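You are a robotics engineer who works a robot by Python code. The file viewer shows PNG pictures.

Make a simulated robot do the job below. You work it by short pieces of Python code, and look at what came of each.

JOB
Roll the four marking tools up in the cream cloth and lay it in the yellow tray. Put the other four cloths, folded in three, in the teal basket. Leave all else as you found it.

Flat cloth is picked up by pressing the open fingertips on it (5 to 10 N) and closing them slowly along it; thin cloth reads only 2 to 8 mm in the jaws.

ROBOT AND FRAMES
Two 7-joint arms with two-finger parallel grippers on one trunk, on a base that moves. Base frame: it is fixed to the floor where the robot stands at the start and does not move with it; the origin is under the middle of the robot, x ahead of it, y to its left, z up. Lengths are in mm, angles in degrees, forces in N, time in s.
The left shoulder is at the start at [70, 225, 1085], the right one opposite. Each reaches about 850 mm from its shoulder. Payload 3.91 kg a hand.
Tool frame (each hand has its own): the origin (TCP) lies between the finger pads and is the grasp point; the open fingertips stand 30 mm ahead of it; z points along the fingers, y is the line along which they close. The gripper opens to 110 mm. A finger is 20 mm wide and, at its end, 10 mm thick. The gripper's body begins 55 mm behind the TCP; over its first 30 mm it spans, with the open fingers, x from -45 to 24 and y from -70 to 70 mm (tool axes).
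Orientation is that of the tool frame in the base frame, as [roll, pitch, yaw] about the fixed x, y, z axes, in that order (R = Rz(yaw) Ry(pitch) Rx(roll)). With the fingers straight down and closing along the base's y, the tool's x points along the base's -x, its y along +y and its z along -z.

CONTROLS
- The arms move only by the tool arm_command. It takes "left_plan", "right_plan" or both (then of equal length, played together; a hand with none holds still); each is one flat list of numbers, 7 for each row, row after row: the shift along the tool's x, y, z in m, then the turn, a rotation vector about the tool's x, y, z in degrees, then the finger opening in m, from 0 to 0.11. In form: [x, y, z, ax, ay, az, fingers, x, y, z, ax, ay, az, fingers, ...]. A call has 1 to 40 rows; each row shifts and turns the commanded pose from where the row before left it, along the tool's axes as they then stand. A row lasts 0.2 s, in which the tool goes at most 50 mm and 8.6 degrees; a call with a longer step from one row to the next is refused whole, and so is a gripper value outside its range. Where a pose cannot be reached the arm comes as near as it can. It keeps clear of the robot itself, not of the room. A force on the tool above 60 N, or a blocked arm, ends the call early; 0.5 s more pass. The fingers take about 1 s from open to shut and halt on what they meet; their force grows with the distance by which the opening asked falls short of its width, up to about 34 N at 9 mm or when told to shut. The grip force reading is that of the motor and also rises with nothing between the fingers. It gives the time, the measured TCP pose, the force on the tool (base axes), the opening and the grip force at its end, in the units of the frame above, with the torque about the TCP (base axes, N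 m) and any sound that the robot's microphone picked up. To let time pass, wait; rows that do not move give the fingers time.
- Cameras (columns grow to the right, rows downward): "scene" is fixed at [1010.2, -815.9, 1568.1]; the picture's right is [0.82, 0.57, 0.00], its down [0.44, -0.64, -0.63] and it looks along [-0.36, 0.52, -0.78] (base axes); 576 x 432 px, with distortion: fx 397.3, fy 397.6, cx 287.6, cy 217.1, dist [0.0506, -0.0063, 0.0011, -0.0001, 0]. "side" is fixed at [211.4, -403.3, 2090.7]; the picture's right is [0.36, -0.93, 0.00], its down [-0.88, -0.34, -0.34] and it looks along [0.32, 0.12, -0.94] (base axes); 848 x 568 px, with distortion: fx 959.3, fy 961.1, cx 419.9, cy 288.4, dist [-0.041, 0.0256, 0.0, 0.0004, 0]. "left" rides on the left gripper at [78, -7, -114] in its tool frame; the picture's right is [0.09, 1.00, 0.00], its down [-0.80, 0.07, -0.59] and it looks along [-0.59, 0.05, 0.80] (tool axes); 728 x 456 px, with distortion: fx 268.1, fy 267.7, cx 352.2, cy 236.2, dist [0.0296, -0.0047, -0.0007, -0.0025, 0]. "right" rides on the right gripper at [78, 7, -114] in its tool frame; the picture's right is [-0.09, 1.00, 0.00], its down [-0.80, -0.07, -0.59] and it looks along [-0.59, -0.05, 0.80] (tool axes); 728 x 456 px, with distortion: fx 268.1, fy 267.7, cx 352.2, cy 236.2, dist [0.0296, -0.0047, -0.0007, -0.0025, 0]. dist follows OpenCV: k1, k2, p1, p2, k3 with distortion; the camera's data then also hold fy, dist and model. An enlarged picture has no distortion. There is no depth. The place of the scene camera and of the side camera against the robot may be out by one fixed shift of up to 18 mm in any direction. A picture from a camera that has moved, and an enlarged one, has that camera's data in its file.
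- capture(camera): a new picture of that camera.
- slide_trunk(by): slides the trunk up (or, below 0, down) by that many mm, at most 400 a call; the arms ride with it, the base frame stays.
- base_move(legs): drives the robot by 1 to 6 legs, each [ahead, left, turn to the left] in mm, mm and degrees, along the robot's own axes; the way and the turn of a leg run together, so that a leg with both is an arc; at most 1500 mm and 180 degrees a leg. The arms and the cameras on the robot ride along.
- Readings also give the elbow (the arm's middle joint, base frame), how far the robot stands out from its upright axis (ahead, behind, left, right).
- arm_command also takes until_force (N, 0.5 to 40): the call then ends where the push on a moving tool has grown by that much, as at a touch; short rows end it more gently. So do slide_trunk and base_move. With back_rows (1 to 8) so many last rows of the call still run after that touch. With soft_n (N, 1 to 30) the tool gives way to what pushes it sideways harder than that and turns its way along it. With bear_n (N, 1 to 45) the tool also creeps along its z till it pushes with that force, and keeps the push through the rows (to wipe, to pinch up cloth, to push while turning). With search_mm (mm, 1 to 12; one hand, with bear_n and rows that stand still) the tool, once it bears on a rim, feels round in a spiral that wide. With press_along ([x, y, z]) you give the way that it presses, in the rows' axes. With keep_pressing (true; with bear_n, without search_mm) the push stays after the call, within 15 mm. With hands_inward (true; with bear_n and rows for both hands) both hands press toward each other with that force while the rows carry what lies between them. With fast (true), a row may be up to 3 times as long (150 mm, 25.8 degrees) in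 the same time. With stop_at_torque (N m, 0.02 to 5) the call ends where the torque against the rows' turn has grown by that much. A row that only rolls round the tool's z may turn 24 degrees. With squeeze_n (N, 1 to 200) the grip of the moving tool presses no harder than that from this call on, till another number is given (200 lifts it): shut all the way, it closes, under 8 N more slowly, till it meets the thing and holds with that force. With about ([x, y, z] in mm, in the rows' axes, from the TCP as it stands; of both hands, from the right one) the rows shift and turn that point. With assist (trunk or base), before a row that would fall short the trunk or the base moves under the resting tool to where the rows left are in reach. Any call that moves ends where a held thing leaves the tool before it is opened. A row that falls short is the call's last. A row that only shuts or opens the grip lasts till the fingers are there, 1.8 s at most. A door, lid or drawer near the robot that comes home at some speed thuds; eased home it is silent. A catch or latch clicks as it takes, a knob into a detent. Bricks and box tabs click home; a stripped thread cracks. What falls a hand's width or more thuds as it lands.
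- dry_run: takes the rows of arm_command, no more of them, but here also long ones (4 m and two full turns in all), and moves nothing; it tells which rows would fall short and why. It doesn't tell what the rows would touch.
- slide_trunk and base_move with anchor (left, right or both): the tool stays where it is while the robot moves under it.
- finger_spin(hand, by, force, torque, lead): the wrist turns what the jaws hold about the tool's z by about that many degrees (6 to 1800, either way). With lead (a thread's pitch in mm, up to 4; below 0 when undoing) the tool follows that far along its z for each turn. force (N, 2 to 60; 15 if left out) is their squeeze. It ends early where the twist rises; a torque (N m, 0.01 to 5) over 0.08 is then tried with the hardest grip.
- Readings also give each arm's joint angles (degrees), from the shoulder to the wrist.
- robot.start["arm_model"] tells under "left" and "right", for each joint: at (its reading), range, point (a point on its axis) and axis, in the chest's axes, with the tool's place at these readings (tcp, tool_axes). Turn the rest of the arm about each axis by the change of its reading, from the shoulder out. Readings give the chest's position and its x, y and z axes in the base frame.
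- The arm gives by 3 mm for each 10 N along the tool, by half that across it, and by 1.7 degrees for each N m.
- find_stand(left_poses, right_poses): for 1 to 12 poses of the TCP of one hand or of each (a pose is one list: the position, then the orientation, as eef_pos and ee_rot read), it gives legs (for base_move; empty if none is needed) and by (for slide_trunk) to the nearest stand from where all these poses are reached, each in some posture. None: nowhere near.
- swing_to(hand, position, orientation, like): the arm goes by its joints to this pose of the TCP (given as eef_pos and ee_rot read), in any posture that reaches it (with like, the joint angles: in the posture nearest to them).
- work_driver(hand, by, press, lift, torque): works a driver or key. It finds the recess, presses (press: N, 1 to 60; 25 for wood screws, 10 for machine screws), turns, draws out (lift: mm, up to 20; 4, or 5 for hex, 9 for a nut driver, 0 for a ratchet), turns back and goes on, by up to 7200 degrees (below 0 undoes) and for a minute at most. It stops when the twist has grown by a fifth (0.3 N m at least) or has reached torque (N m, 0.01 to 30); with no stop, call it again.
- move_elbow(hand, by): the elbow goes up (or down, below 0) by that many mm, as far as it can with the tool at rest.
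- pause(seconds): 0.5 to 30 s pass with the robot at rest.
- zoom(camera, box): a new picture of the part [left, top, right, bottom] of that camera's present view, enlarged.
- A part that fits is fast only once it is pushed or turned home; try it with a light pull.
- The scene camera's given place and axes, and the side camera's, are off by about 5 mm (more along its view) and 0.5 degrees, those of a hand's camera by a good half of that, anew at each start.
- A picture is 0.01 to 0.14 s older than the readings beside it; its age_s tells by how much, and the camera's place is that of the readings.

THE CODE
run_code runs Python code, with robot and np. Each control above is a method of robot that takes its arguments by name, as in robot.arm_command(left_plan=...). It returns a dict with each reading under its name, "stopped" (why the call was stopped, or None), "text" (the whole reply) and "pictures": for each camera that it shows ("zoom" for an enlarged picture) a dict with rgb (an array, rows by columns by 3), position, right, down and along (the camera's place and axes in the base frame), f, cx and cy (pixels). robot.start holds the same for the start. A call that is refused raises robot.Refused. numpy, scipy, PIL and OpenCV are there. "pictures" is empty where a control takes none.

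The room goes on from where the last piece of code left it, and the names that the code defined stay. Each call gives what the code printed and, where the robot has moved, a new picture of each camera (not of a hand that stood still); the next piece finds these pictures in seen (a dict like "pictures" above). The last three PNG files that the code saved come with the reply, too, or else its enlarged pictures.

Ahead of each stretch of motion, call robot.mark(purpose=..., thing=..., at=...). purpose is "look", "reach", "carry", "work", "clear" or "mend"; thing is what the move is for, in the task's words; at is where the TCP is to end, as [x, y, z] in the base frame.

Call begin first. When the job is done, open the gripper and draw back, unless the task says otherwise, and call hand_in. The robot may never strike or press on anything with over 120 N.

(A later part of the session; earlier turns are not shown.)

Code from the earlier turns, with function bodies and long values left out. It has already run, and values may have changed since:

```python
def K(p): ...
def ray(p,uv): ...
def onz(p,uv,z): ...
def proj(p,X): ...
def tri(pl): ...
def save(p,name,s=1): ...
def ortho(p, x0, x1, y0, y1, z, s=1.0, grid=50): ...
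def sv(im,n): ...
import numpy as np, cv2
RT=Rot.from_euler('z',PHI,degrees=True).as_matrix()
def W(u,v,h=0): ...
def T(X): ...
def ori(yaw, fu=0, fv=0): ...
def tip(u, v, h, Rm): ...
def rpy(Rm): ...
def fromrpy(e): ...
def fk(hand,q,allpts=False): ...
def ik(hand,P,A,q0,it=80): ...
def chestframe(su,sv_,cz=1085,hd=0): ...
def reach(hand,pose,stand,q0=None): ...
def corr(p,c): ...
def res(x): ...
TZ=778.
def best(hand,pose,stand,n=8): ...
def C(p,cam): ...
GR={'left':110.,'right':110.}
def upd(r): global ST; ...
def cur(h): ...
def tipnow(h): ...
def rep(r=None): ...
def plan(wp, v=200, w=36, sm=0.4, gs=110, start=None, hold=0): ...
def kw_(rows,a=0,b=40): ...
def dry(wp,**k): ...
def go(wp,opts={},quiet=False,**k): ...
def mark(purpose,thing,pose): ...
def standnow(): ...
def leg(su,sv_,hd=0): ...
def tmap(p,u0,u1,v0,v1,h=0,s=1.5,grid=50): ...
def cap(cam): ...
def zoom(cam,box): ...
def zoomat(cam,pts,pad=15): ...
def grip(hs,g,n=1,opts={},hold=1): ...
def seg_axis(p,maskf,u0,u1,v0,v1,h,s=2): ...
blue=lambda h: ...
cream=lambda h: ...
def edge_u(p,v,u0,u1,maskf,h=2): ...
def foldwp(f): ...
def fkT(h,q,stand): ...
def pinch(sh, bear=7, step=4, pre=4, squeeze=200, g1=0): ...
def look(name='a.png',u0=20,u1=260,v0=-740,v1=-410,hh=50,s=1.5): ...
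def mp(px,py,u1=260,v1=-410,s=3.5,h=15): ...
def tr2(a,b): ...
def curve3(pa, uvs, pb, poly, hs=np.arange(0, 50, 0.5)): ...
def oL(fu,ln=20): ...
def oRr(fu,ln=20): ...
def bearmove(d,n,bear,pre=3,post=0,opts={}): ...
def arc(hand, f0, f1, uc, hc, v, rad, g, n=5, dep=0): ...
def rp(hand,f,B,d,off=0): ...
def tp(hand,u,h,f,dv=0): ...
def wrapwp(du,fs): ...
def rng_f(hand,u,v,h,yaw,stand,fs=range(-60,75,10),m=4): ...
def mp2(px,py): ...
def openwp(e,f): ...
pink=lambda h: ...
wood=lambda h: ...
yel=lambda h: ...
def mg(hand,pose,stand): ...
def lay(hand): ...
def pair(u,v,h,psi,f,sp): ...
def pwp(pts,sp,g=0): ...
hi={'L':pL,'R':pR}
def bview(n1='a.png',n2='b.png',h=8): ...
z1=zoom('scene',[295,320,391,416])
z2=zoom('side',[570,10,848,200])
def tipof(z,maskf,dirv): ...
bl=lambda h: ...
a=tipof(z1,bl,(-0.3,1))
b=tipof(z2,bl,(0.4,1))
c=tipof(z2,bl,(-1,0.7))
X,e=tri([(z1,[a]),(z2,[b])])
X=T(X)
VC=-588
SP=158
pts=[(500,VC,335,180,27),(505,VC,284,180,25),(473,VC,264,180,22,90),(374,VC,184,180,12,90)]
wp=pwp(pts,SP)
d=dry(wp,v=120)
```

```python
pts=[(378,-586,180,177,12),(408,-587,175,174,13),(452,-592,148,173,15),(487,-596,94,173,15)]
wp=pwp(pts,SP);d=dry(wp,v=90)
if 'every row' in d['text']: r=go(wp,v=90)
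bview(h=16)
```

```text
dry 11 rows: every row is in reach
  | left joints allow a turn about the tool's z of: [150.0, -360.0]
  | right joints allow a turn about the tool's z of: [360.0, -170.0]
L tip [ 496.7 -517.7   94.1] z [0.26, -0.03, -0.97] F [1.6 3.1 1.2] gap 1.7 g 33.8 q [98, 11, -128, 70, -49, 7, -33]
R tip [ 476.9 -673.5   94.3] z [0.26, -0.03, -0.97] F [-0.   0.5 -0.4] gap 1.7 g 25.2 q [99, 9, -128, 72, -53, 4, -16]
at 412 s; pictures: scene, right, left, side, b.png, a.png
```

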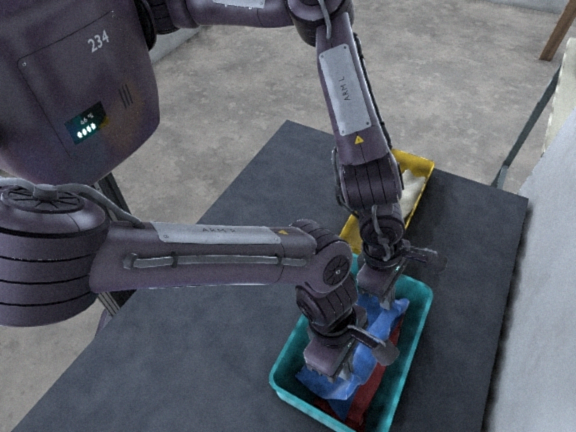

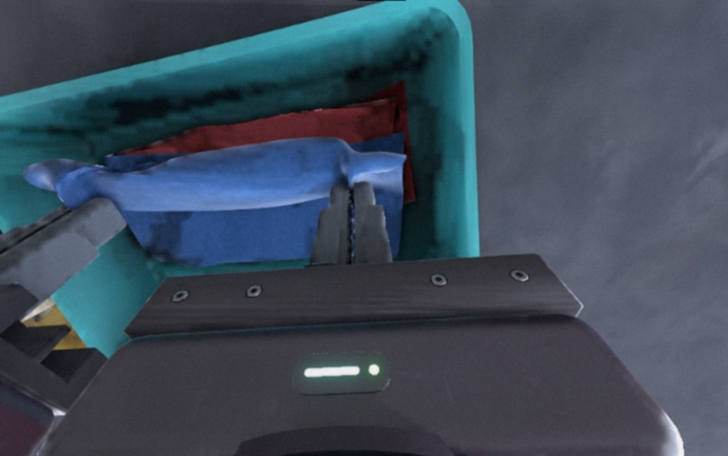

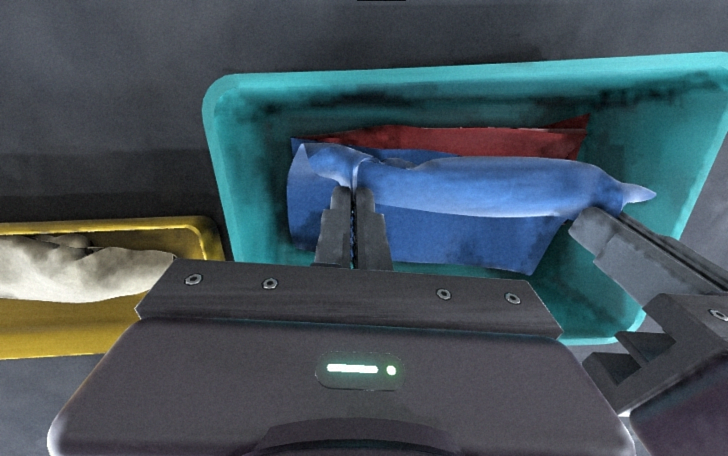

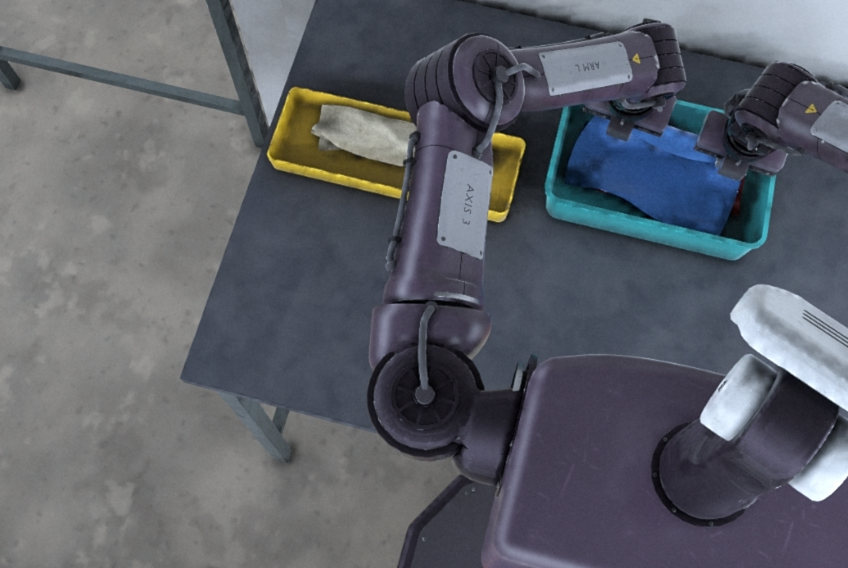

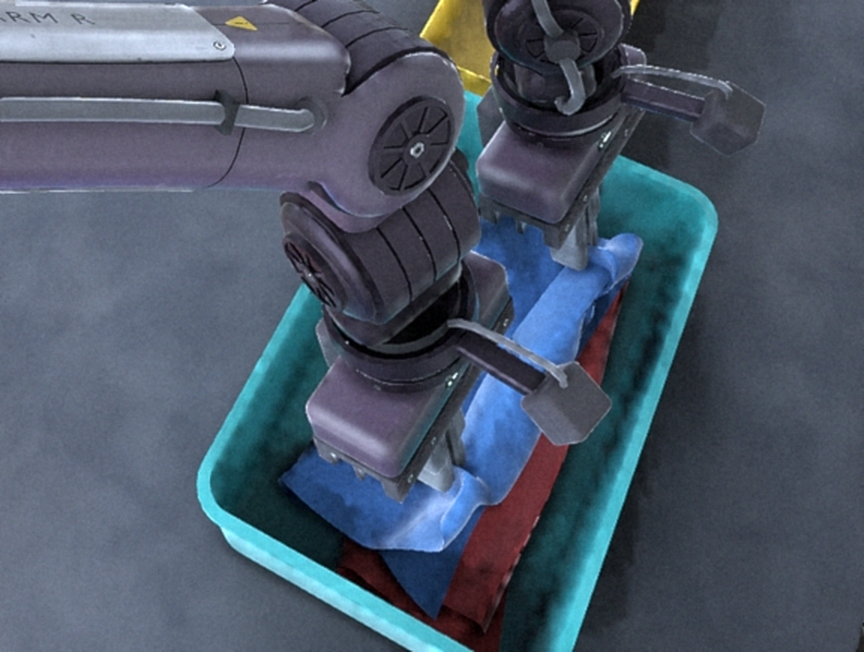

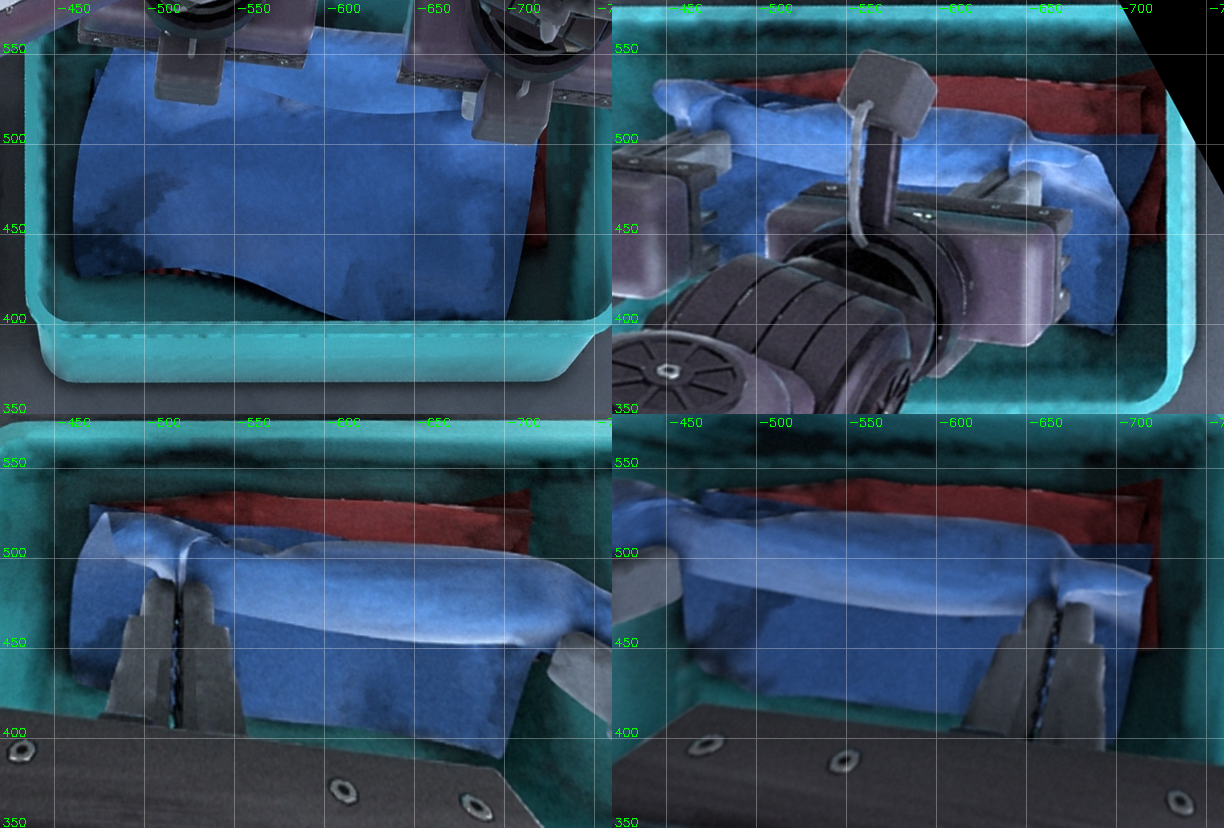

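```python
pts=[(491,-596,76,173,14),(468,-593,60,173,11),(438,-588,42,172,6),(419,-584,27,171.5,2)]
wp=pwp(pts,SP);d=dry(wp,v=70)
if 'every row' in d['text']: r=go(wp,v=70)
bview(h=20)
```

```text
dry 10 rows: every row is in reach
  | left joints allow a turn about the tool's z of: [150.0, -240.0]
  | right joints allow a turn about the tool's z of: [210.0, -170.0]
L tip [ 431.4 -506.4   27.1] z [0.03, -0.0, -1.0] F [2.7 2.3 0. ] gap 1.7 g 34.1 q [90, 10, -127, 66, -54, 12, -38]
R tip [ 407.1 -661.6   27.4] z [0.04, -0.0, -1.0] F [-0.9  0.5 -0.6] gap 1.7 g 25.8 q [91, 8, -126, 70, -55, 10, -16]
at 415 s; pictures: scene, right, left, side, b.png, a.png
```

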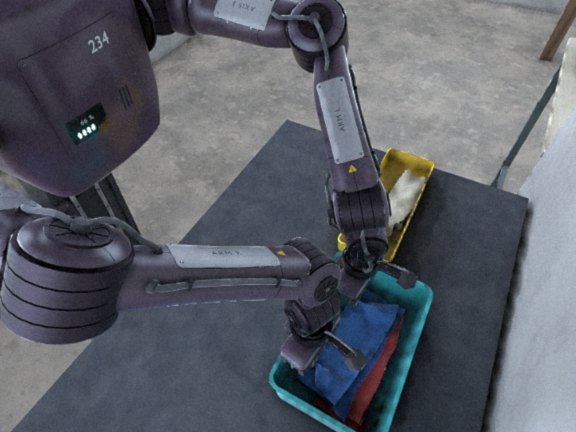

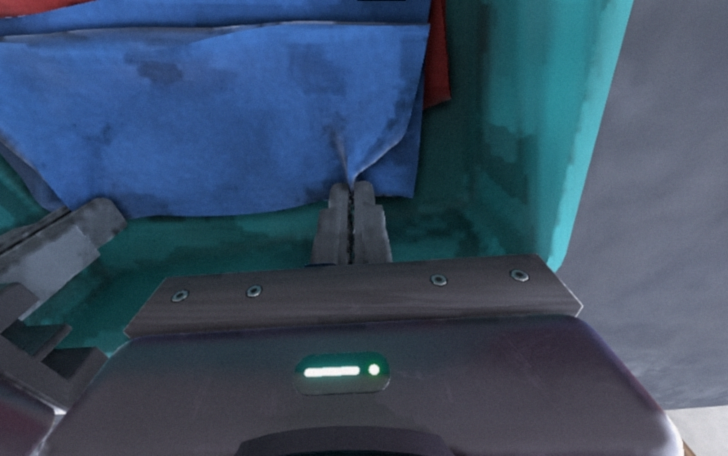

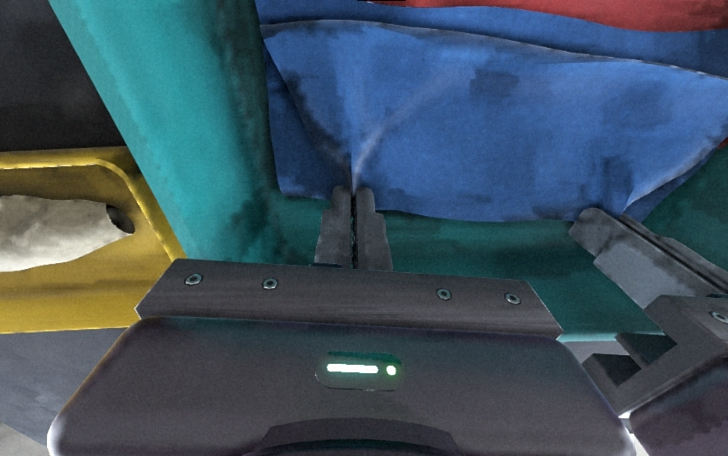

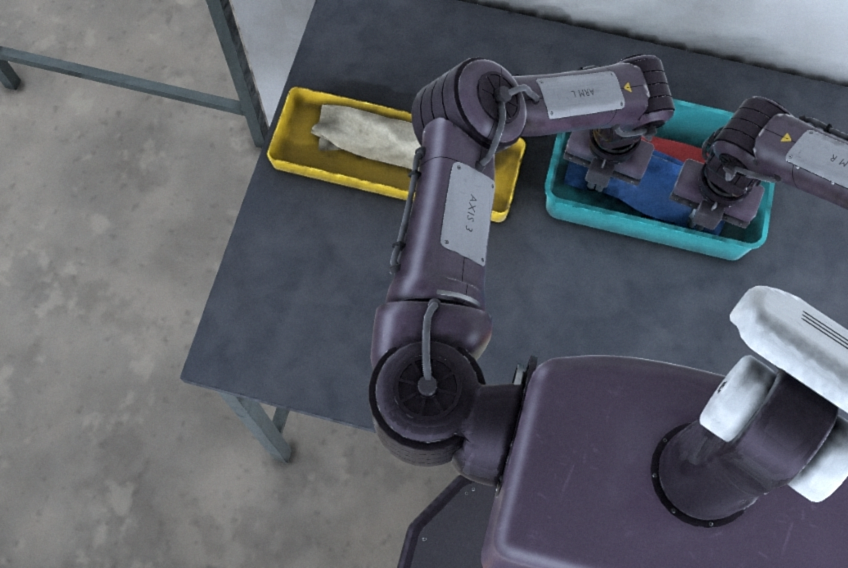

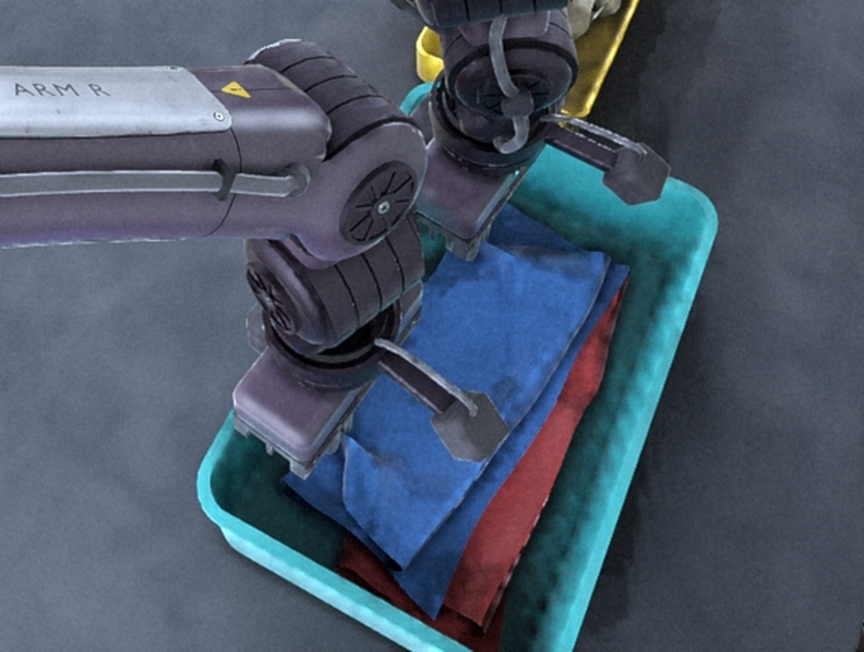

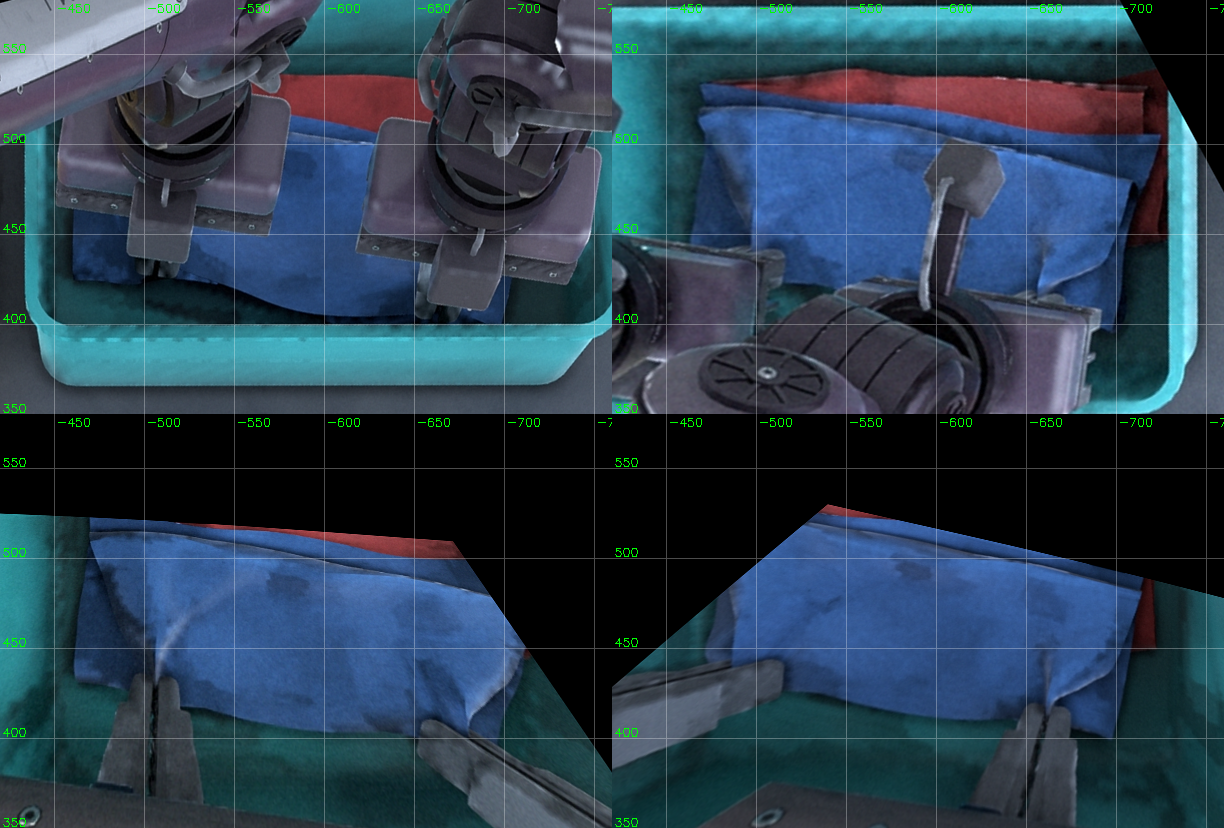

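```python
def unpinch(sh,g1=35,bear=4,n=5,pre=3):
    kw={}
    for h,d in sh.items():
        Rm=cur(h)[1];dt=Rm.T@(RT@np.array([d[0],d[1],0.]))/1000/n
        rows=[[0]*6+[0.]]*pre+[list(dt)+[0,0,0,g/1000] for g in np.linspace(13,g1,n)]+[[0]*6+[g1/1000]]
        kw[h+'_plan']=[float(x) for r_ in rows for x in r_];GR[h]=g1
    r=upd(robot.arm_command(**kw,bear_n=bear));rep(r);return r
Rb=ori(171.5,1)
mark('work','smooth the blue cloth down',tip(407,-678,11,Rb))
go({'left':[(tip(432,-506.5,18,Rb),0,50)],'right':[(tip(408,-661.5,14,Rb),0,50)]},quiet=True)
r=unpinch({'left':(2.5,16),'right':(-2.5,-16)},g1=35)
a=tipnow('left');b=tipnow('right')
wp={'left':[(tip(a[0],a[1],60,Rb),38),(tip(400,-505,140,ori(175,6)),46)],'right':[(tip(b[0],b[1],60,Rb),38),(tip(390,-690,140,ori(175,6)),46)]}
mark('clear','blue cloth in the teal basket',wp['right'][-1][0])
r=go(wp)
bview(h=20)
```

```text
| left joints allow a turn about the tool's z of: [140.0, -250.0]
  | right joints allow a turn about the tool's z of: [220.0, -170.0]
L tip [ 434.5 -490.1   17.2] z [0.02, -0.0, -1.0] F [2.  2.3 0.5] gap 34.5 g 0.1 q [87, 12, -124, 62, -56, 11, -43]
R tip [ 405.8 -677.8   12.4] z [0.01, -0.0, -1.0] F [ 0.1  0.1 -1.1] gap 34.8 g 0.0 q [88, 10, -125, 68, -55, 9, -19]
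  | left joints allow a turn about the tool's z of: [160.0, -210.0]
  | right joints allow a turn about the tool's z of: [190.0, -170.0]
L tip [ 399.9 -504.8  140.7] z [0.1, -0.0, -0.99] F [1.3 2.9 1. ] gap 45.8 g 0.1 q [101, 22, -115, 89, -67, 4, -28]
R tip [ 390.2 -689.3  140.3] z [0.1, -0.0, -0.99] F [ 1.   1.3 -0.9] gap 45.8 g 0.0 q [104, 20, -119, 91, -63, 6, -14]
at 420 s; pictures: scene, right, left, side, b.png, a.png
```

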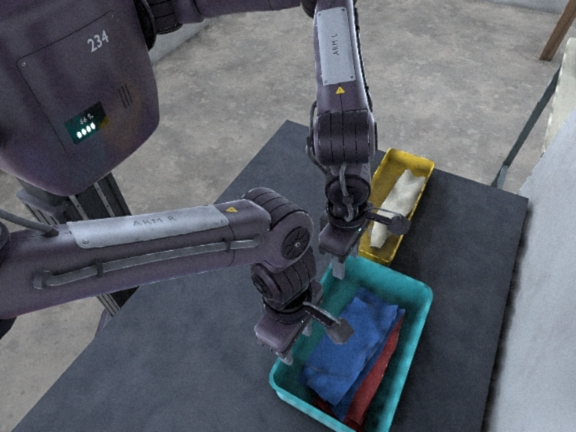

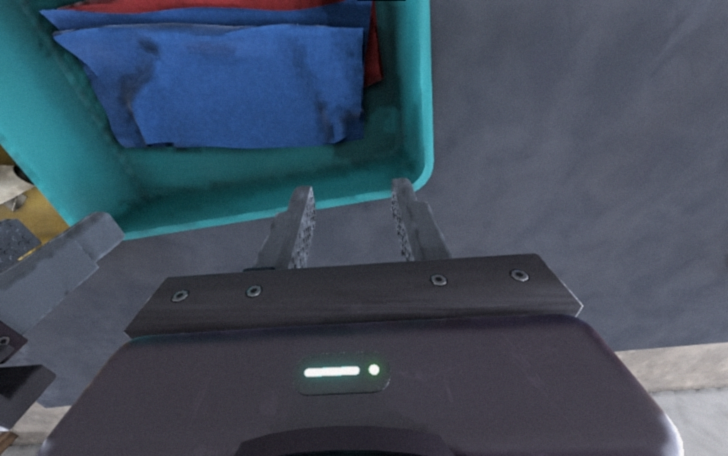

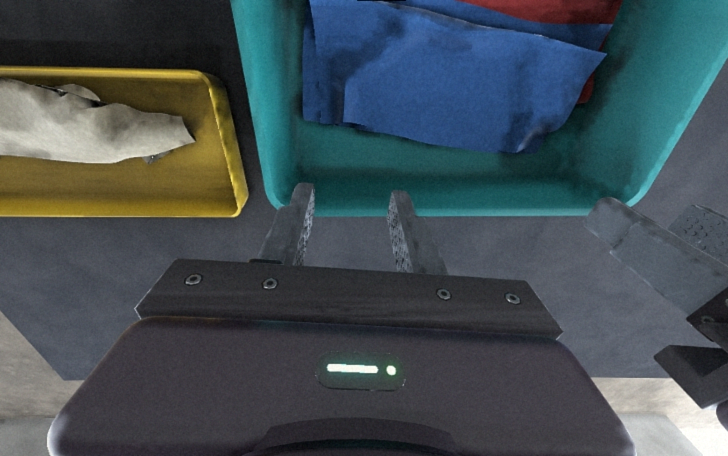

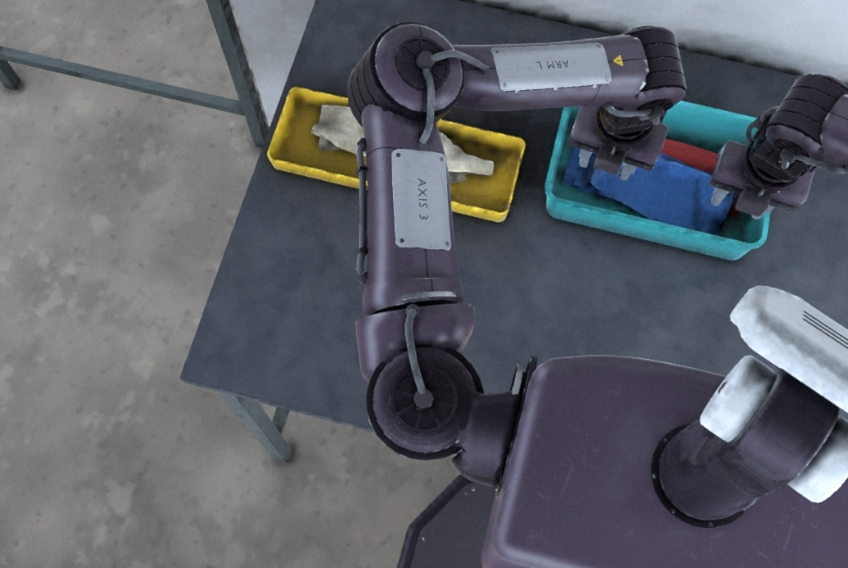

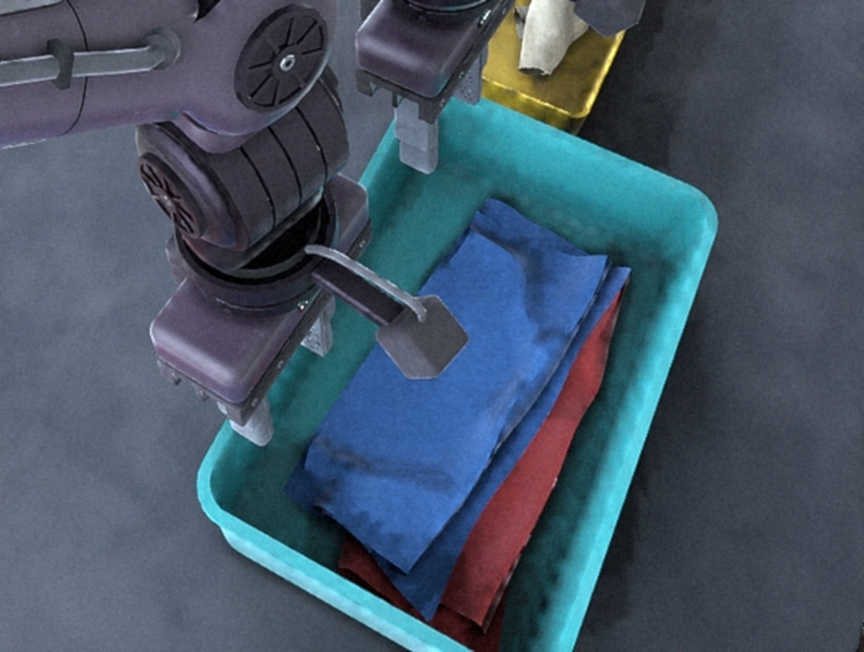

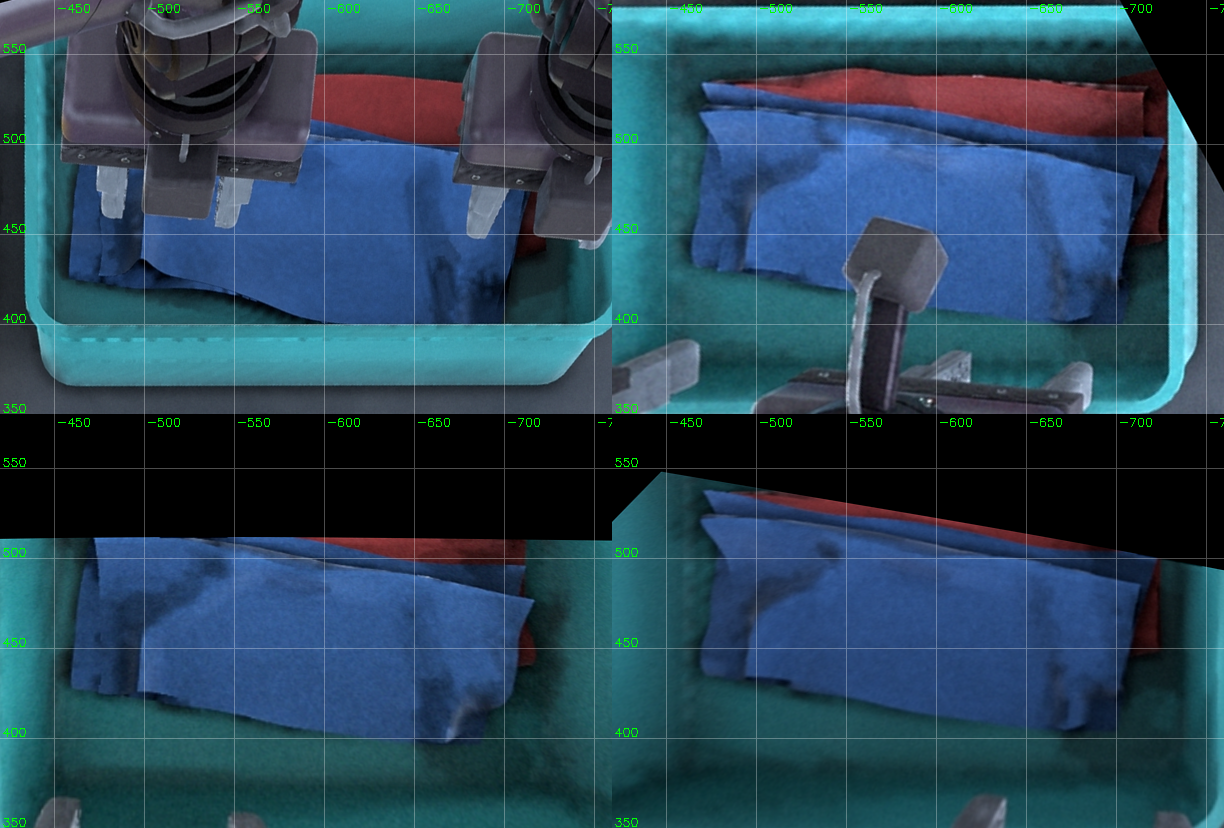

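```python
tl=tip(245,-1120,150,ori(100,0,-15));tr=tip(85,-1150,150,ori(100,0,-15))
mark('reach','corners of the orange cloth',tr)
r=upd(robot.base_move(legs=[leg(-165,-1010,-6)]));print(standnow(),r['stopped'])
tl=tip(262,-1105,120,ori(95,0,-20));tr=tip(100,-1130,120,ori(95,0,-20))
wp={'left':[(tip(320,-1020,135,ori(130,4,-8)),47),(tl,47)],'right':[(tip(210,-1150,135,ori(130,4,-8)),47),(tr,47)]}
d=dry(wp,w=42)
if 'every row' in d['text']: r=go(wp,w=42)
pL=cap('left');pR=cap('right')
sv(np.vstack([tmap(pL,60,290,-1420,-1090,10,2.6,20),tmap(pR,60,290,-1420,-1090,10,2.6,20)]),'a.png')
```

```text
(array([ -166.8, -1012.1]), -6.1499999999999995, 1264.9) None
dry 12 rows: every row is in reach
  | left joints allow a turn about the tool's z of: [100.0, -280.0]
  | right joints allow a turn about the tool's z of: [60.0, -180.0]
L tip [  261.9 -1103.8   119.7] z [-0.0, -0.34, -0.94] F [ 3.   3.3 -1.6] gap 45.8 g 0.1 q [99, 18, -118, 103, -43, 3, -85]
R tip [  100.7 -1128.9   120.2] z [-0.0, -0.35, -0.94] F [-1.2  1.1  0.3] gap 45.8 g 0.0 q [110, -3, -123, 124, -70, 7, 109]
at 426 s; pictures: scene, right, left, side, a.png
```

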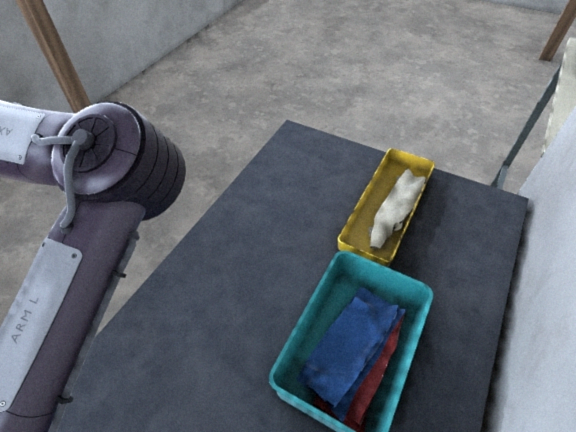

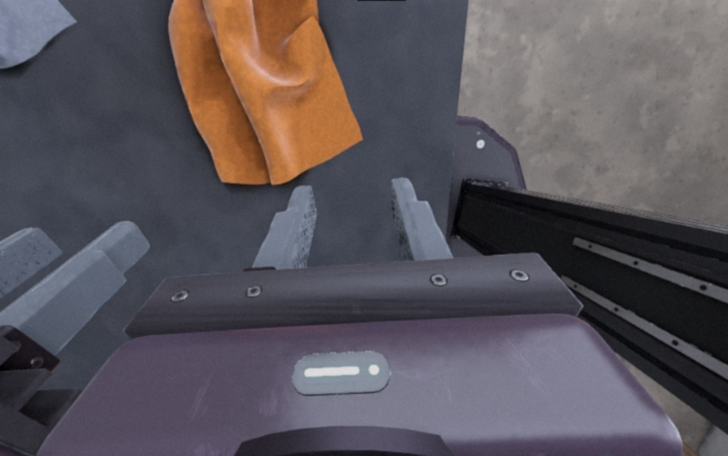

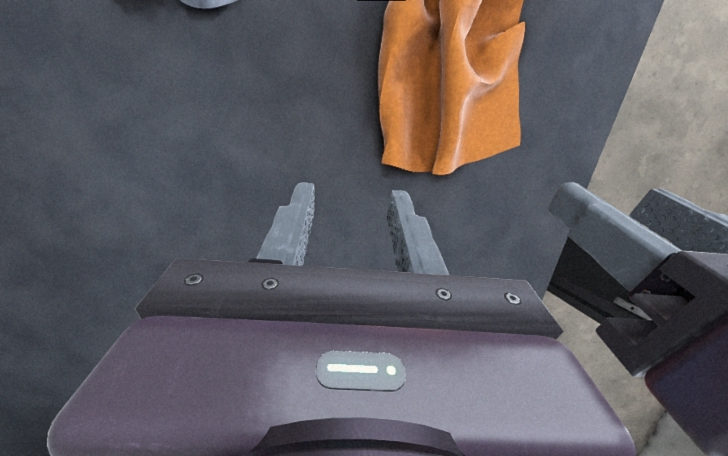

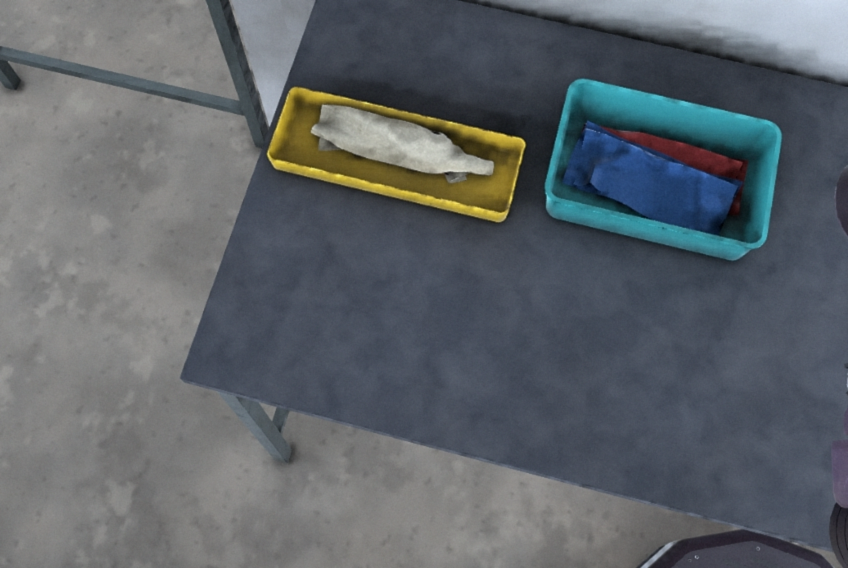

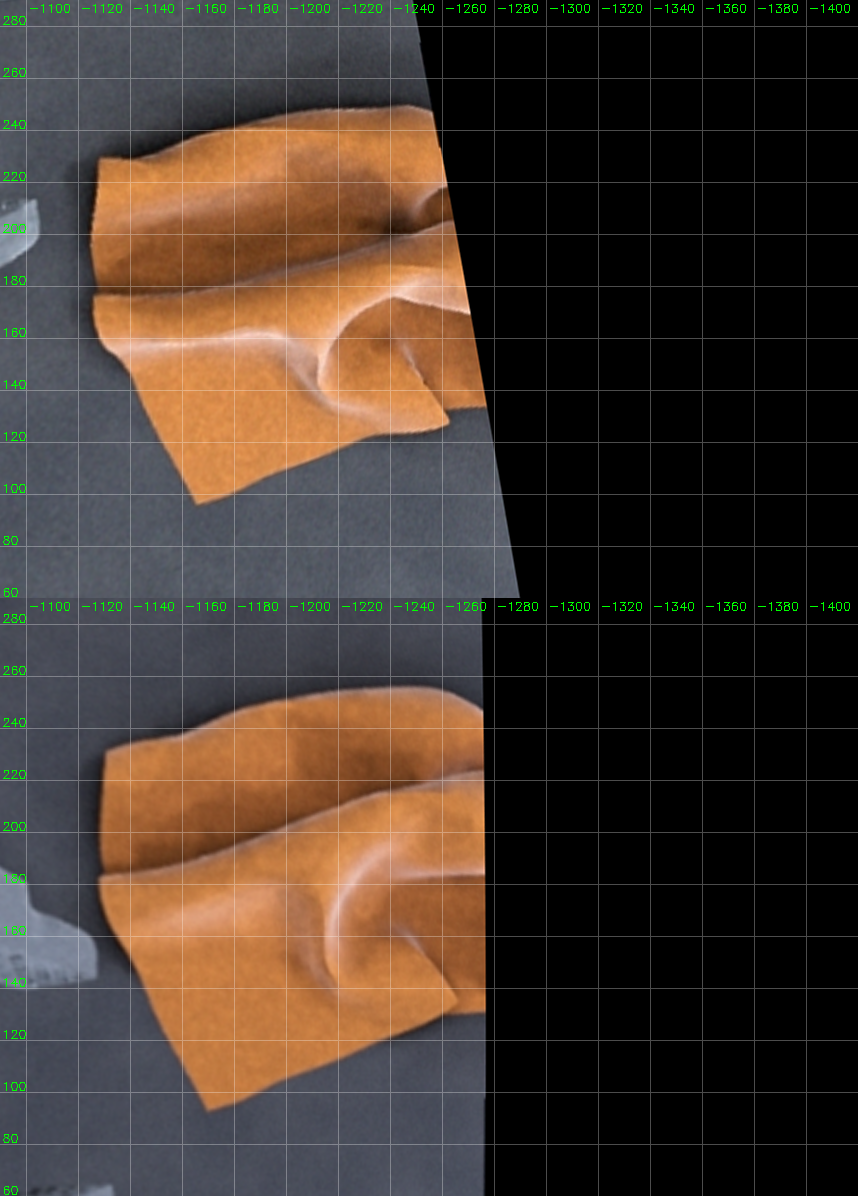

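```python
for p,uv in ((pR,(362,139)),(pL,(521,145))): print(T(onz(p,[uv],TZ+2)[0]))
print([(T(x),e) for x,e in [tri([(pR,[(362,139)]),(pL,[(521,145)])]),tri([(pR,[(305,172)]),(pL,[(465,164)])])]])
RO=ori(118,0,0)
tr=tip(124,-1153,24,RO)
wp={'right':[(tip(118,-1148,70,ori(112,0,-4)),47),(tr,47)],'left':[(tip(285,-1010,135,ori(95,0,-12)),47),(tip(300,-930,150,ori(95,0,-8)),47)]}
d=dry(wp)
mark('reach','corner of the orange cloth',tr)
if 'every row' in d['text']: r=go(wp)
pR=cap('right');sv(tmap(pR,60,210,-1250,-1100,3,4.5,20),'a.png')
```

```text
[   92.8 -1170.5     2. ]
[   89.1 -1167.      2. ]
[(array([   92.7, -1168.2,     7.3]), [2.0, 2.0]), (array([  147.7, -1139.9,    15.6]), [0.3, 0.3])]
dry 8 rows: every row is in reach
  | left joints allow a turn about the tool's z of: [80.0, -280.0]
  | right joints allow a turn about the tool's z of: [130.0, -230.0]
L tip [ 299.4 -930.5  149.9] z [0.0, -0.14, -0.99] F [1.  3.7 0.7] gap 45.8 g 0.0 q [113, 36, -128, 110, -54, 11, -97]
R tip [  123.2 -1153.3    23.7] z [0.0, -0.0, -1.0] F [-1.6  0.3  0.7] gap 45.8 g 0.1 q [92, 26, -131, 121, -54, -18, 55]
at 429 s; pictures: scene, right, left, side, a.png
```

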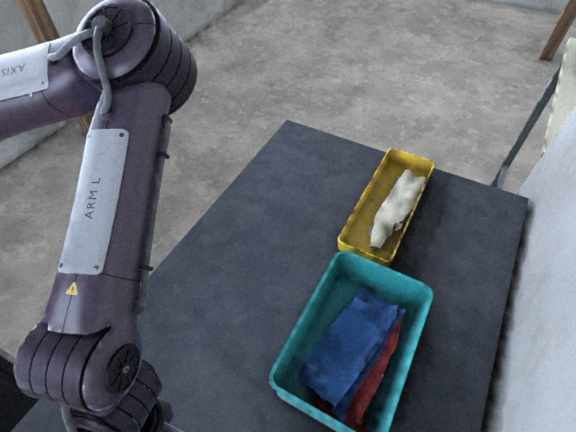

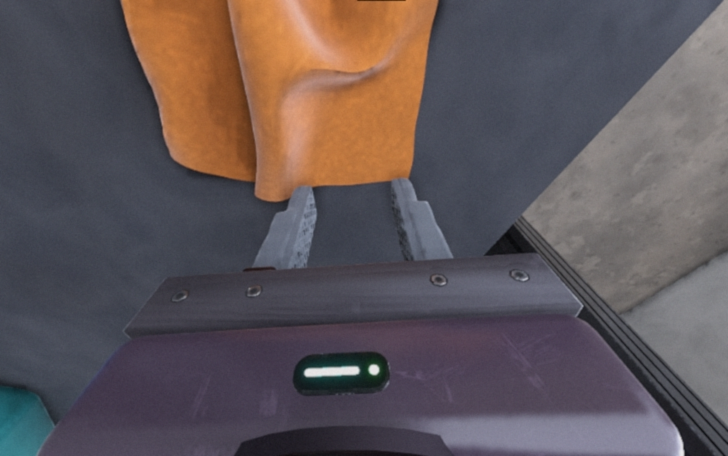

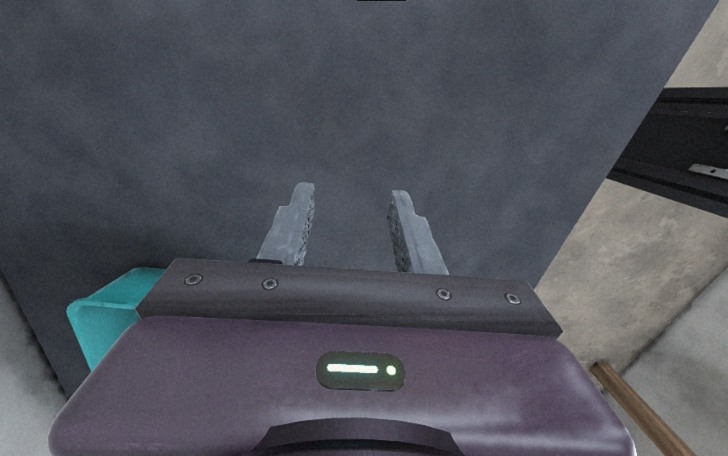

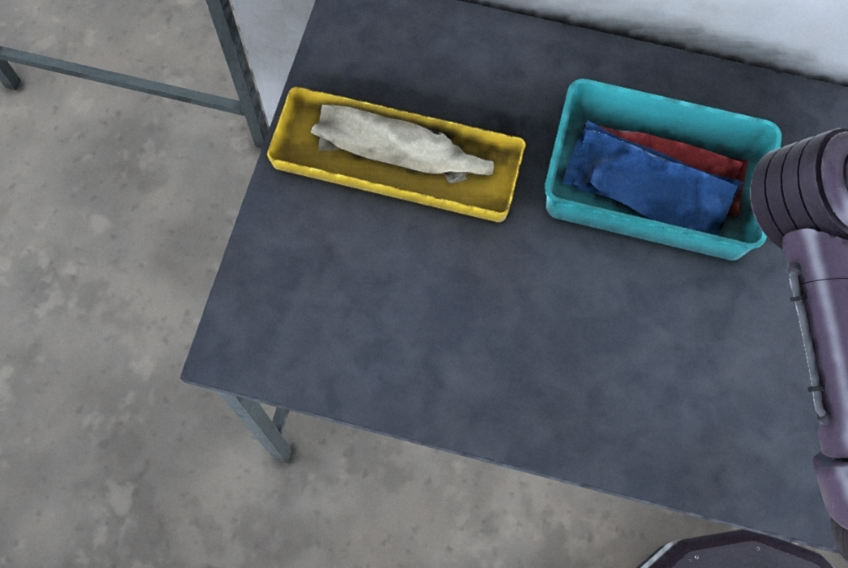

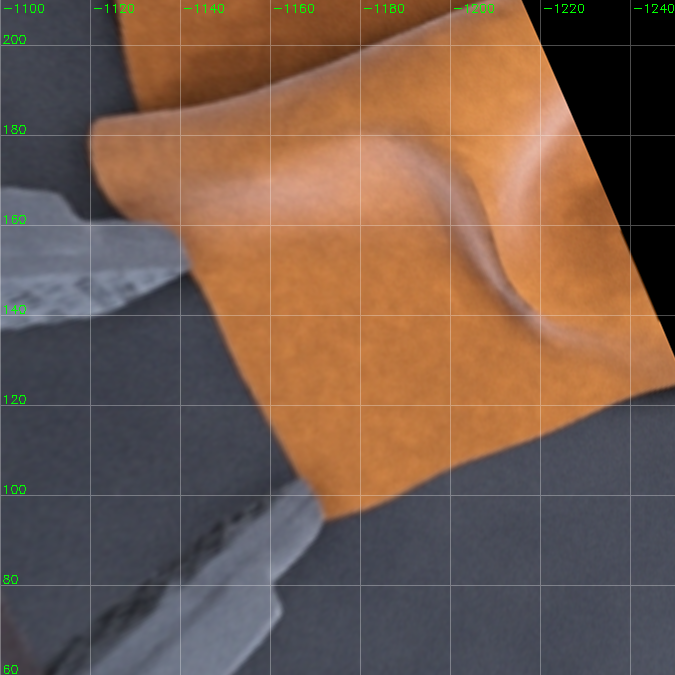

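```python
import inspect
rep()
print(standnow())
pR=cap('right');pL=cap('left')
save(pR,'a.png',1.5)
sv(np.hstack([tmap(hi['R'],40,620,-1500,-1060,0,1.3,50),tmap(hi['R2'],40,620,-1500,-1060,0,1.3,50)]),'b.png')
save(pL,'c.png',1.2)
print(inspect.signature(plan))
```

```text
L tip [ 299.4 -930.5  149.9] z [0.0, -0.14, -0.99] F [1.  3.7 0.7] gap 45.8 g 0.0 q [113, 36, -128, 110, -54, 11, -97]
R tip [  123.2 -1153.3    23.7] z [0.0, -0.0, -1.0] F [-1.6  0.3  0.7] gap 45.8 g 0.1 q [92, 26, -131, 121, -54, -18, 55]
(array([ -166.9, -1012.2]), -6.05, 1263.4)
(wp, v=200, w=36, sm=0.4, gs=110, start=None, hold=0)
at 429 s; pictures: a.png, b.png, c.png
```

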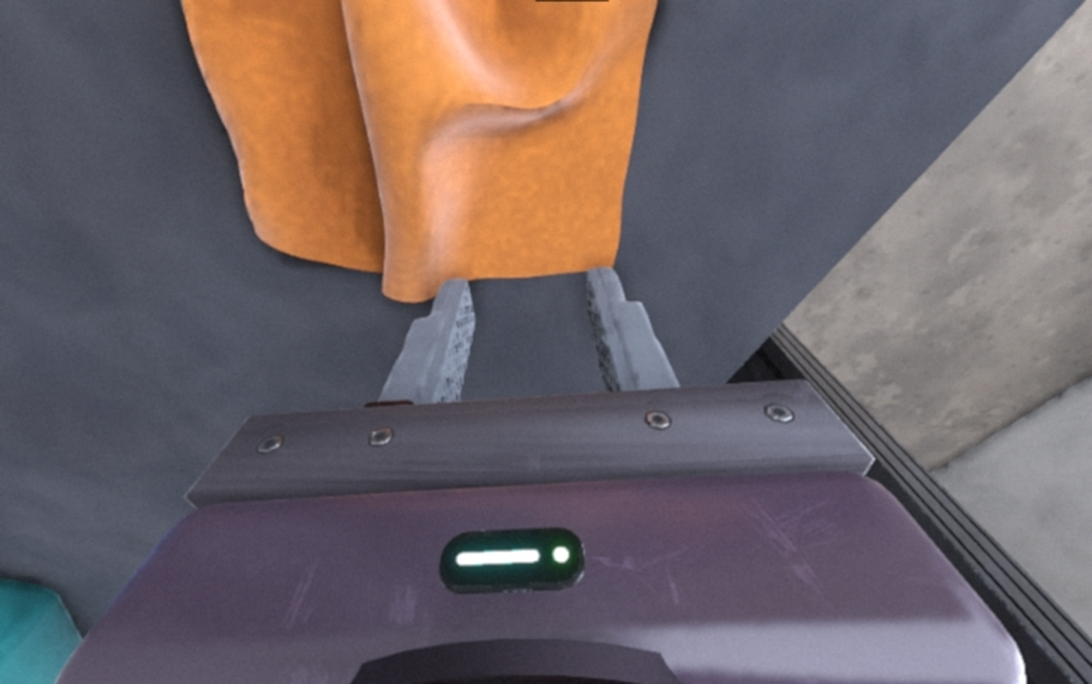

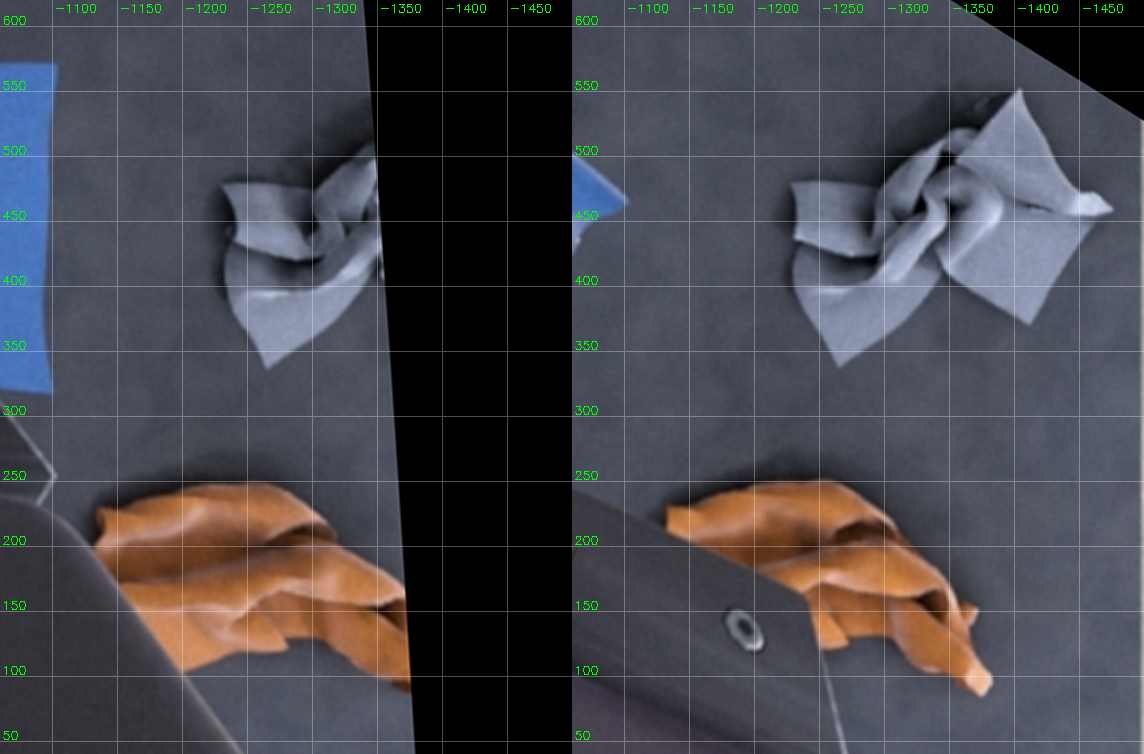

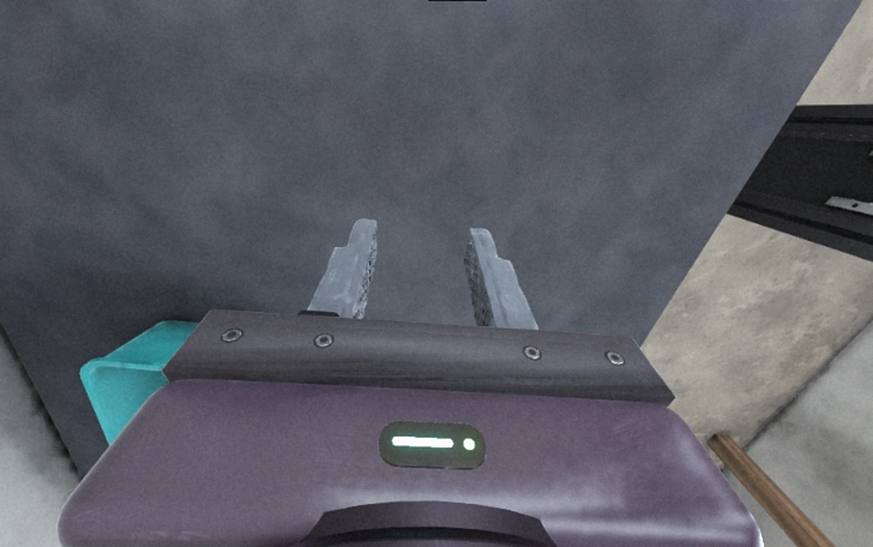

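```python
def foot(u,v,yaw,g):
    Rm=RT.T@ori(yaw);x=Rm[:2,0];y=Rm[:2,1];c=np.array([u,v])
    return [[c+s*y*(g/2+a)+b*x for a,b in((0,-10),(0,10),(10,10),(10,-10))] for s in(1,-1)]
def overlay(im,polys,u1,v1,s,col=(255,0,255)):
    im=np.ascontiguousarray(im)
    for P in polys:
        pts=np.array([[(v1-p[1])*s,(u1-p[0])*s] for p in P]).round().astype(np.int32)
        cv2.polylines(im,[pts],True,col,1)
    return im
im=tmap(pR,60,260,-1290,-1090,2,4,20)
im=overlay(im,foot(124,-1155,118,46),260,-1090,4)
sv(im,'a.png')
```

```text
at 429 s; pictures: a.png
```

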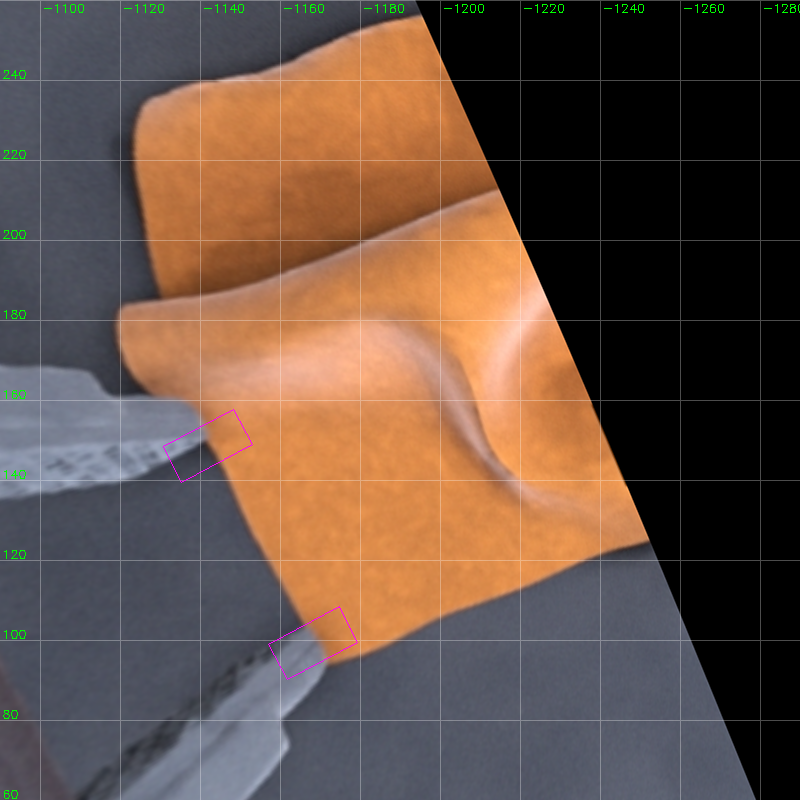

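```python
P=tip(124.3,-1155,6,ori(118))
mark('reach','orange cloth',P)
go({'right':[(P,46)]},v=60,quiet=True)
r=pinch({'right':(10.5,5.6)},bear=6,step=6.7,pre=3)
save(cap('right'),'a.png',1.5)
```

```text
| right joints allow a turn about the tool's z of: [130.0, -230.0]
L tip [ 299.2 -930.8  150.5] z [0.0, -0.14, -0.99] F [2.6 1.9 0.4] gap 45.8 g 0.1 q [113, 36, -128, 110, -53, 11, -97]
R tip [  135.  -1149.2     3.5] z [-0.0, 0.0, -1.0] F [-2.1 -0.3  6.3] gap 1.7 g 20.6 q [85, 27, -126, 115, -56, -19, 50]
at 433 s; pictures: scene, right, side, a.png
```

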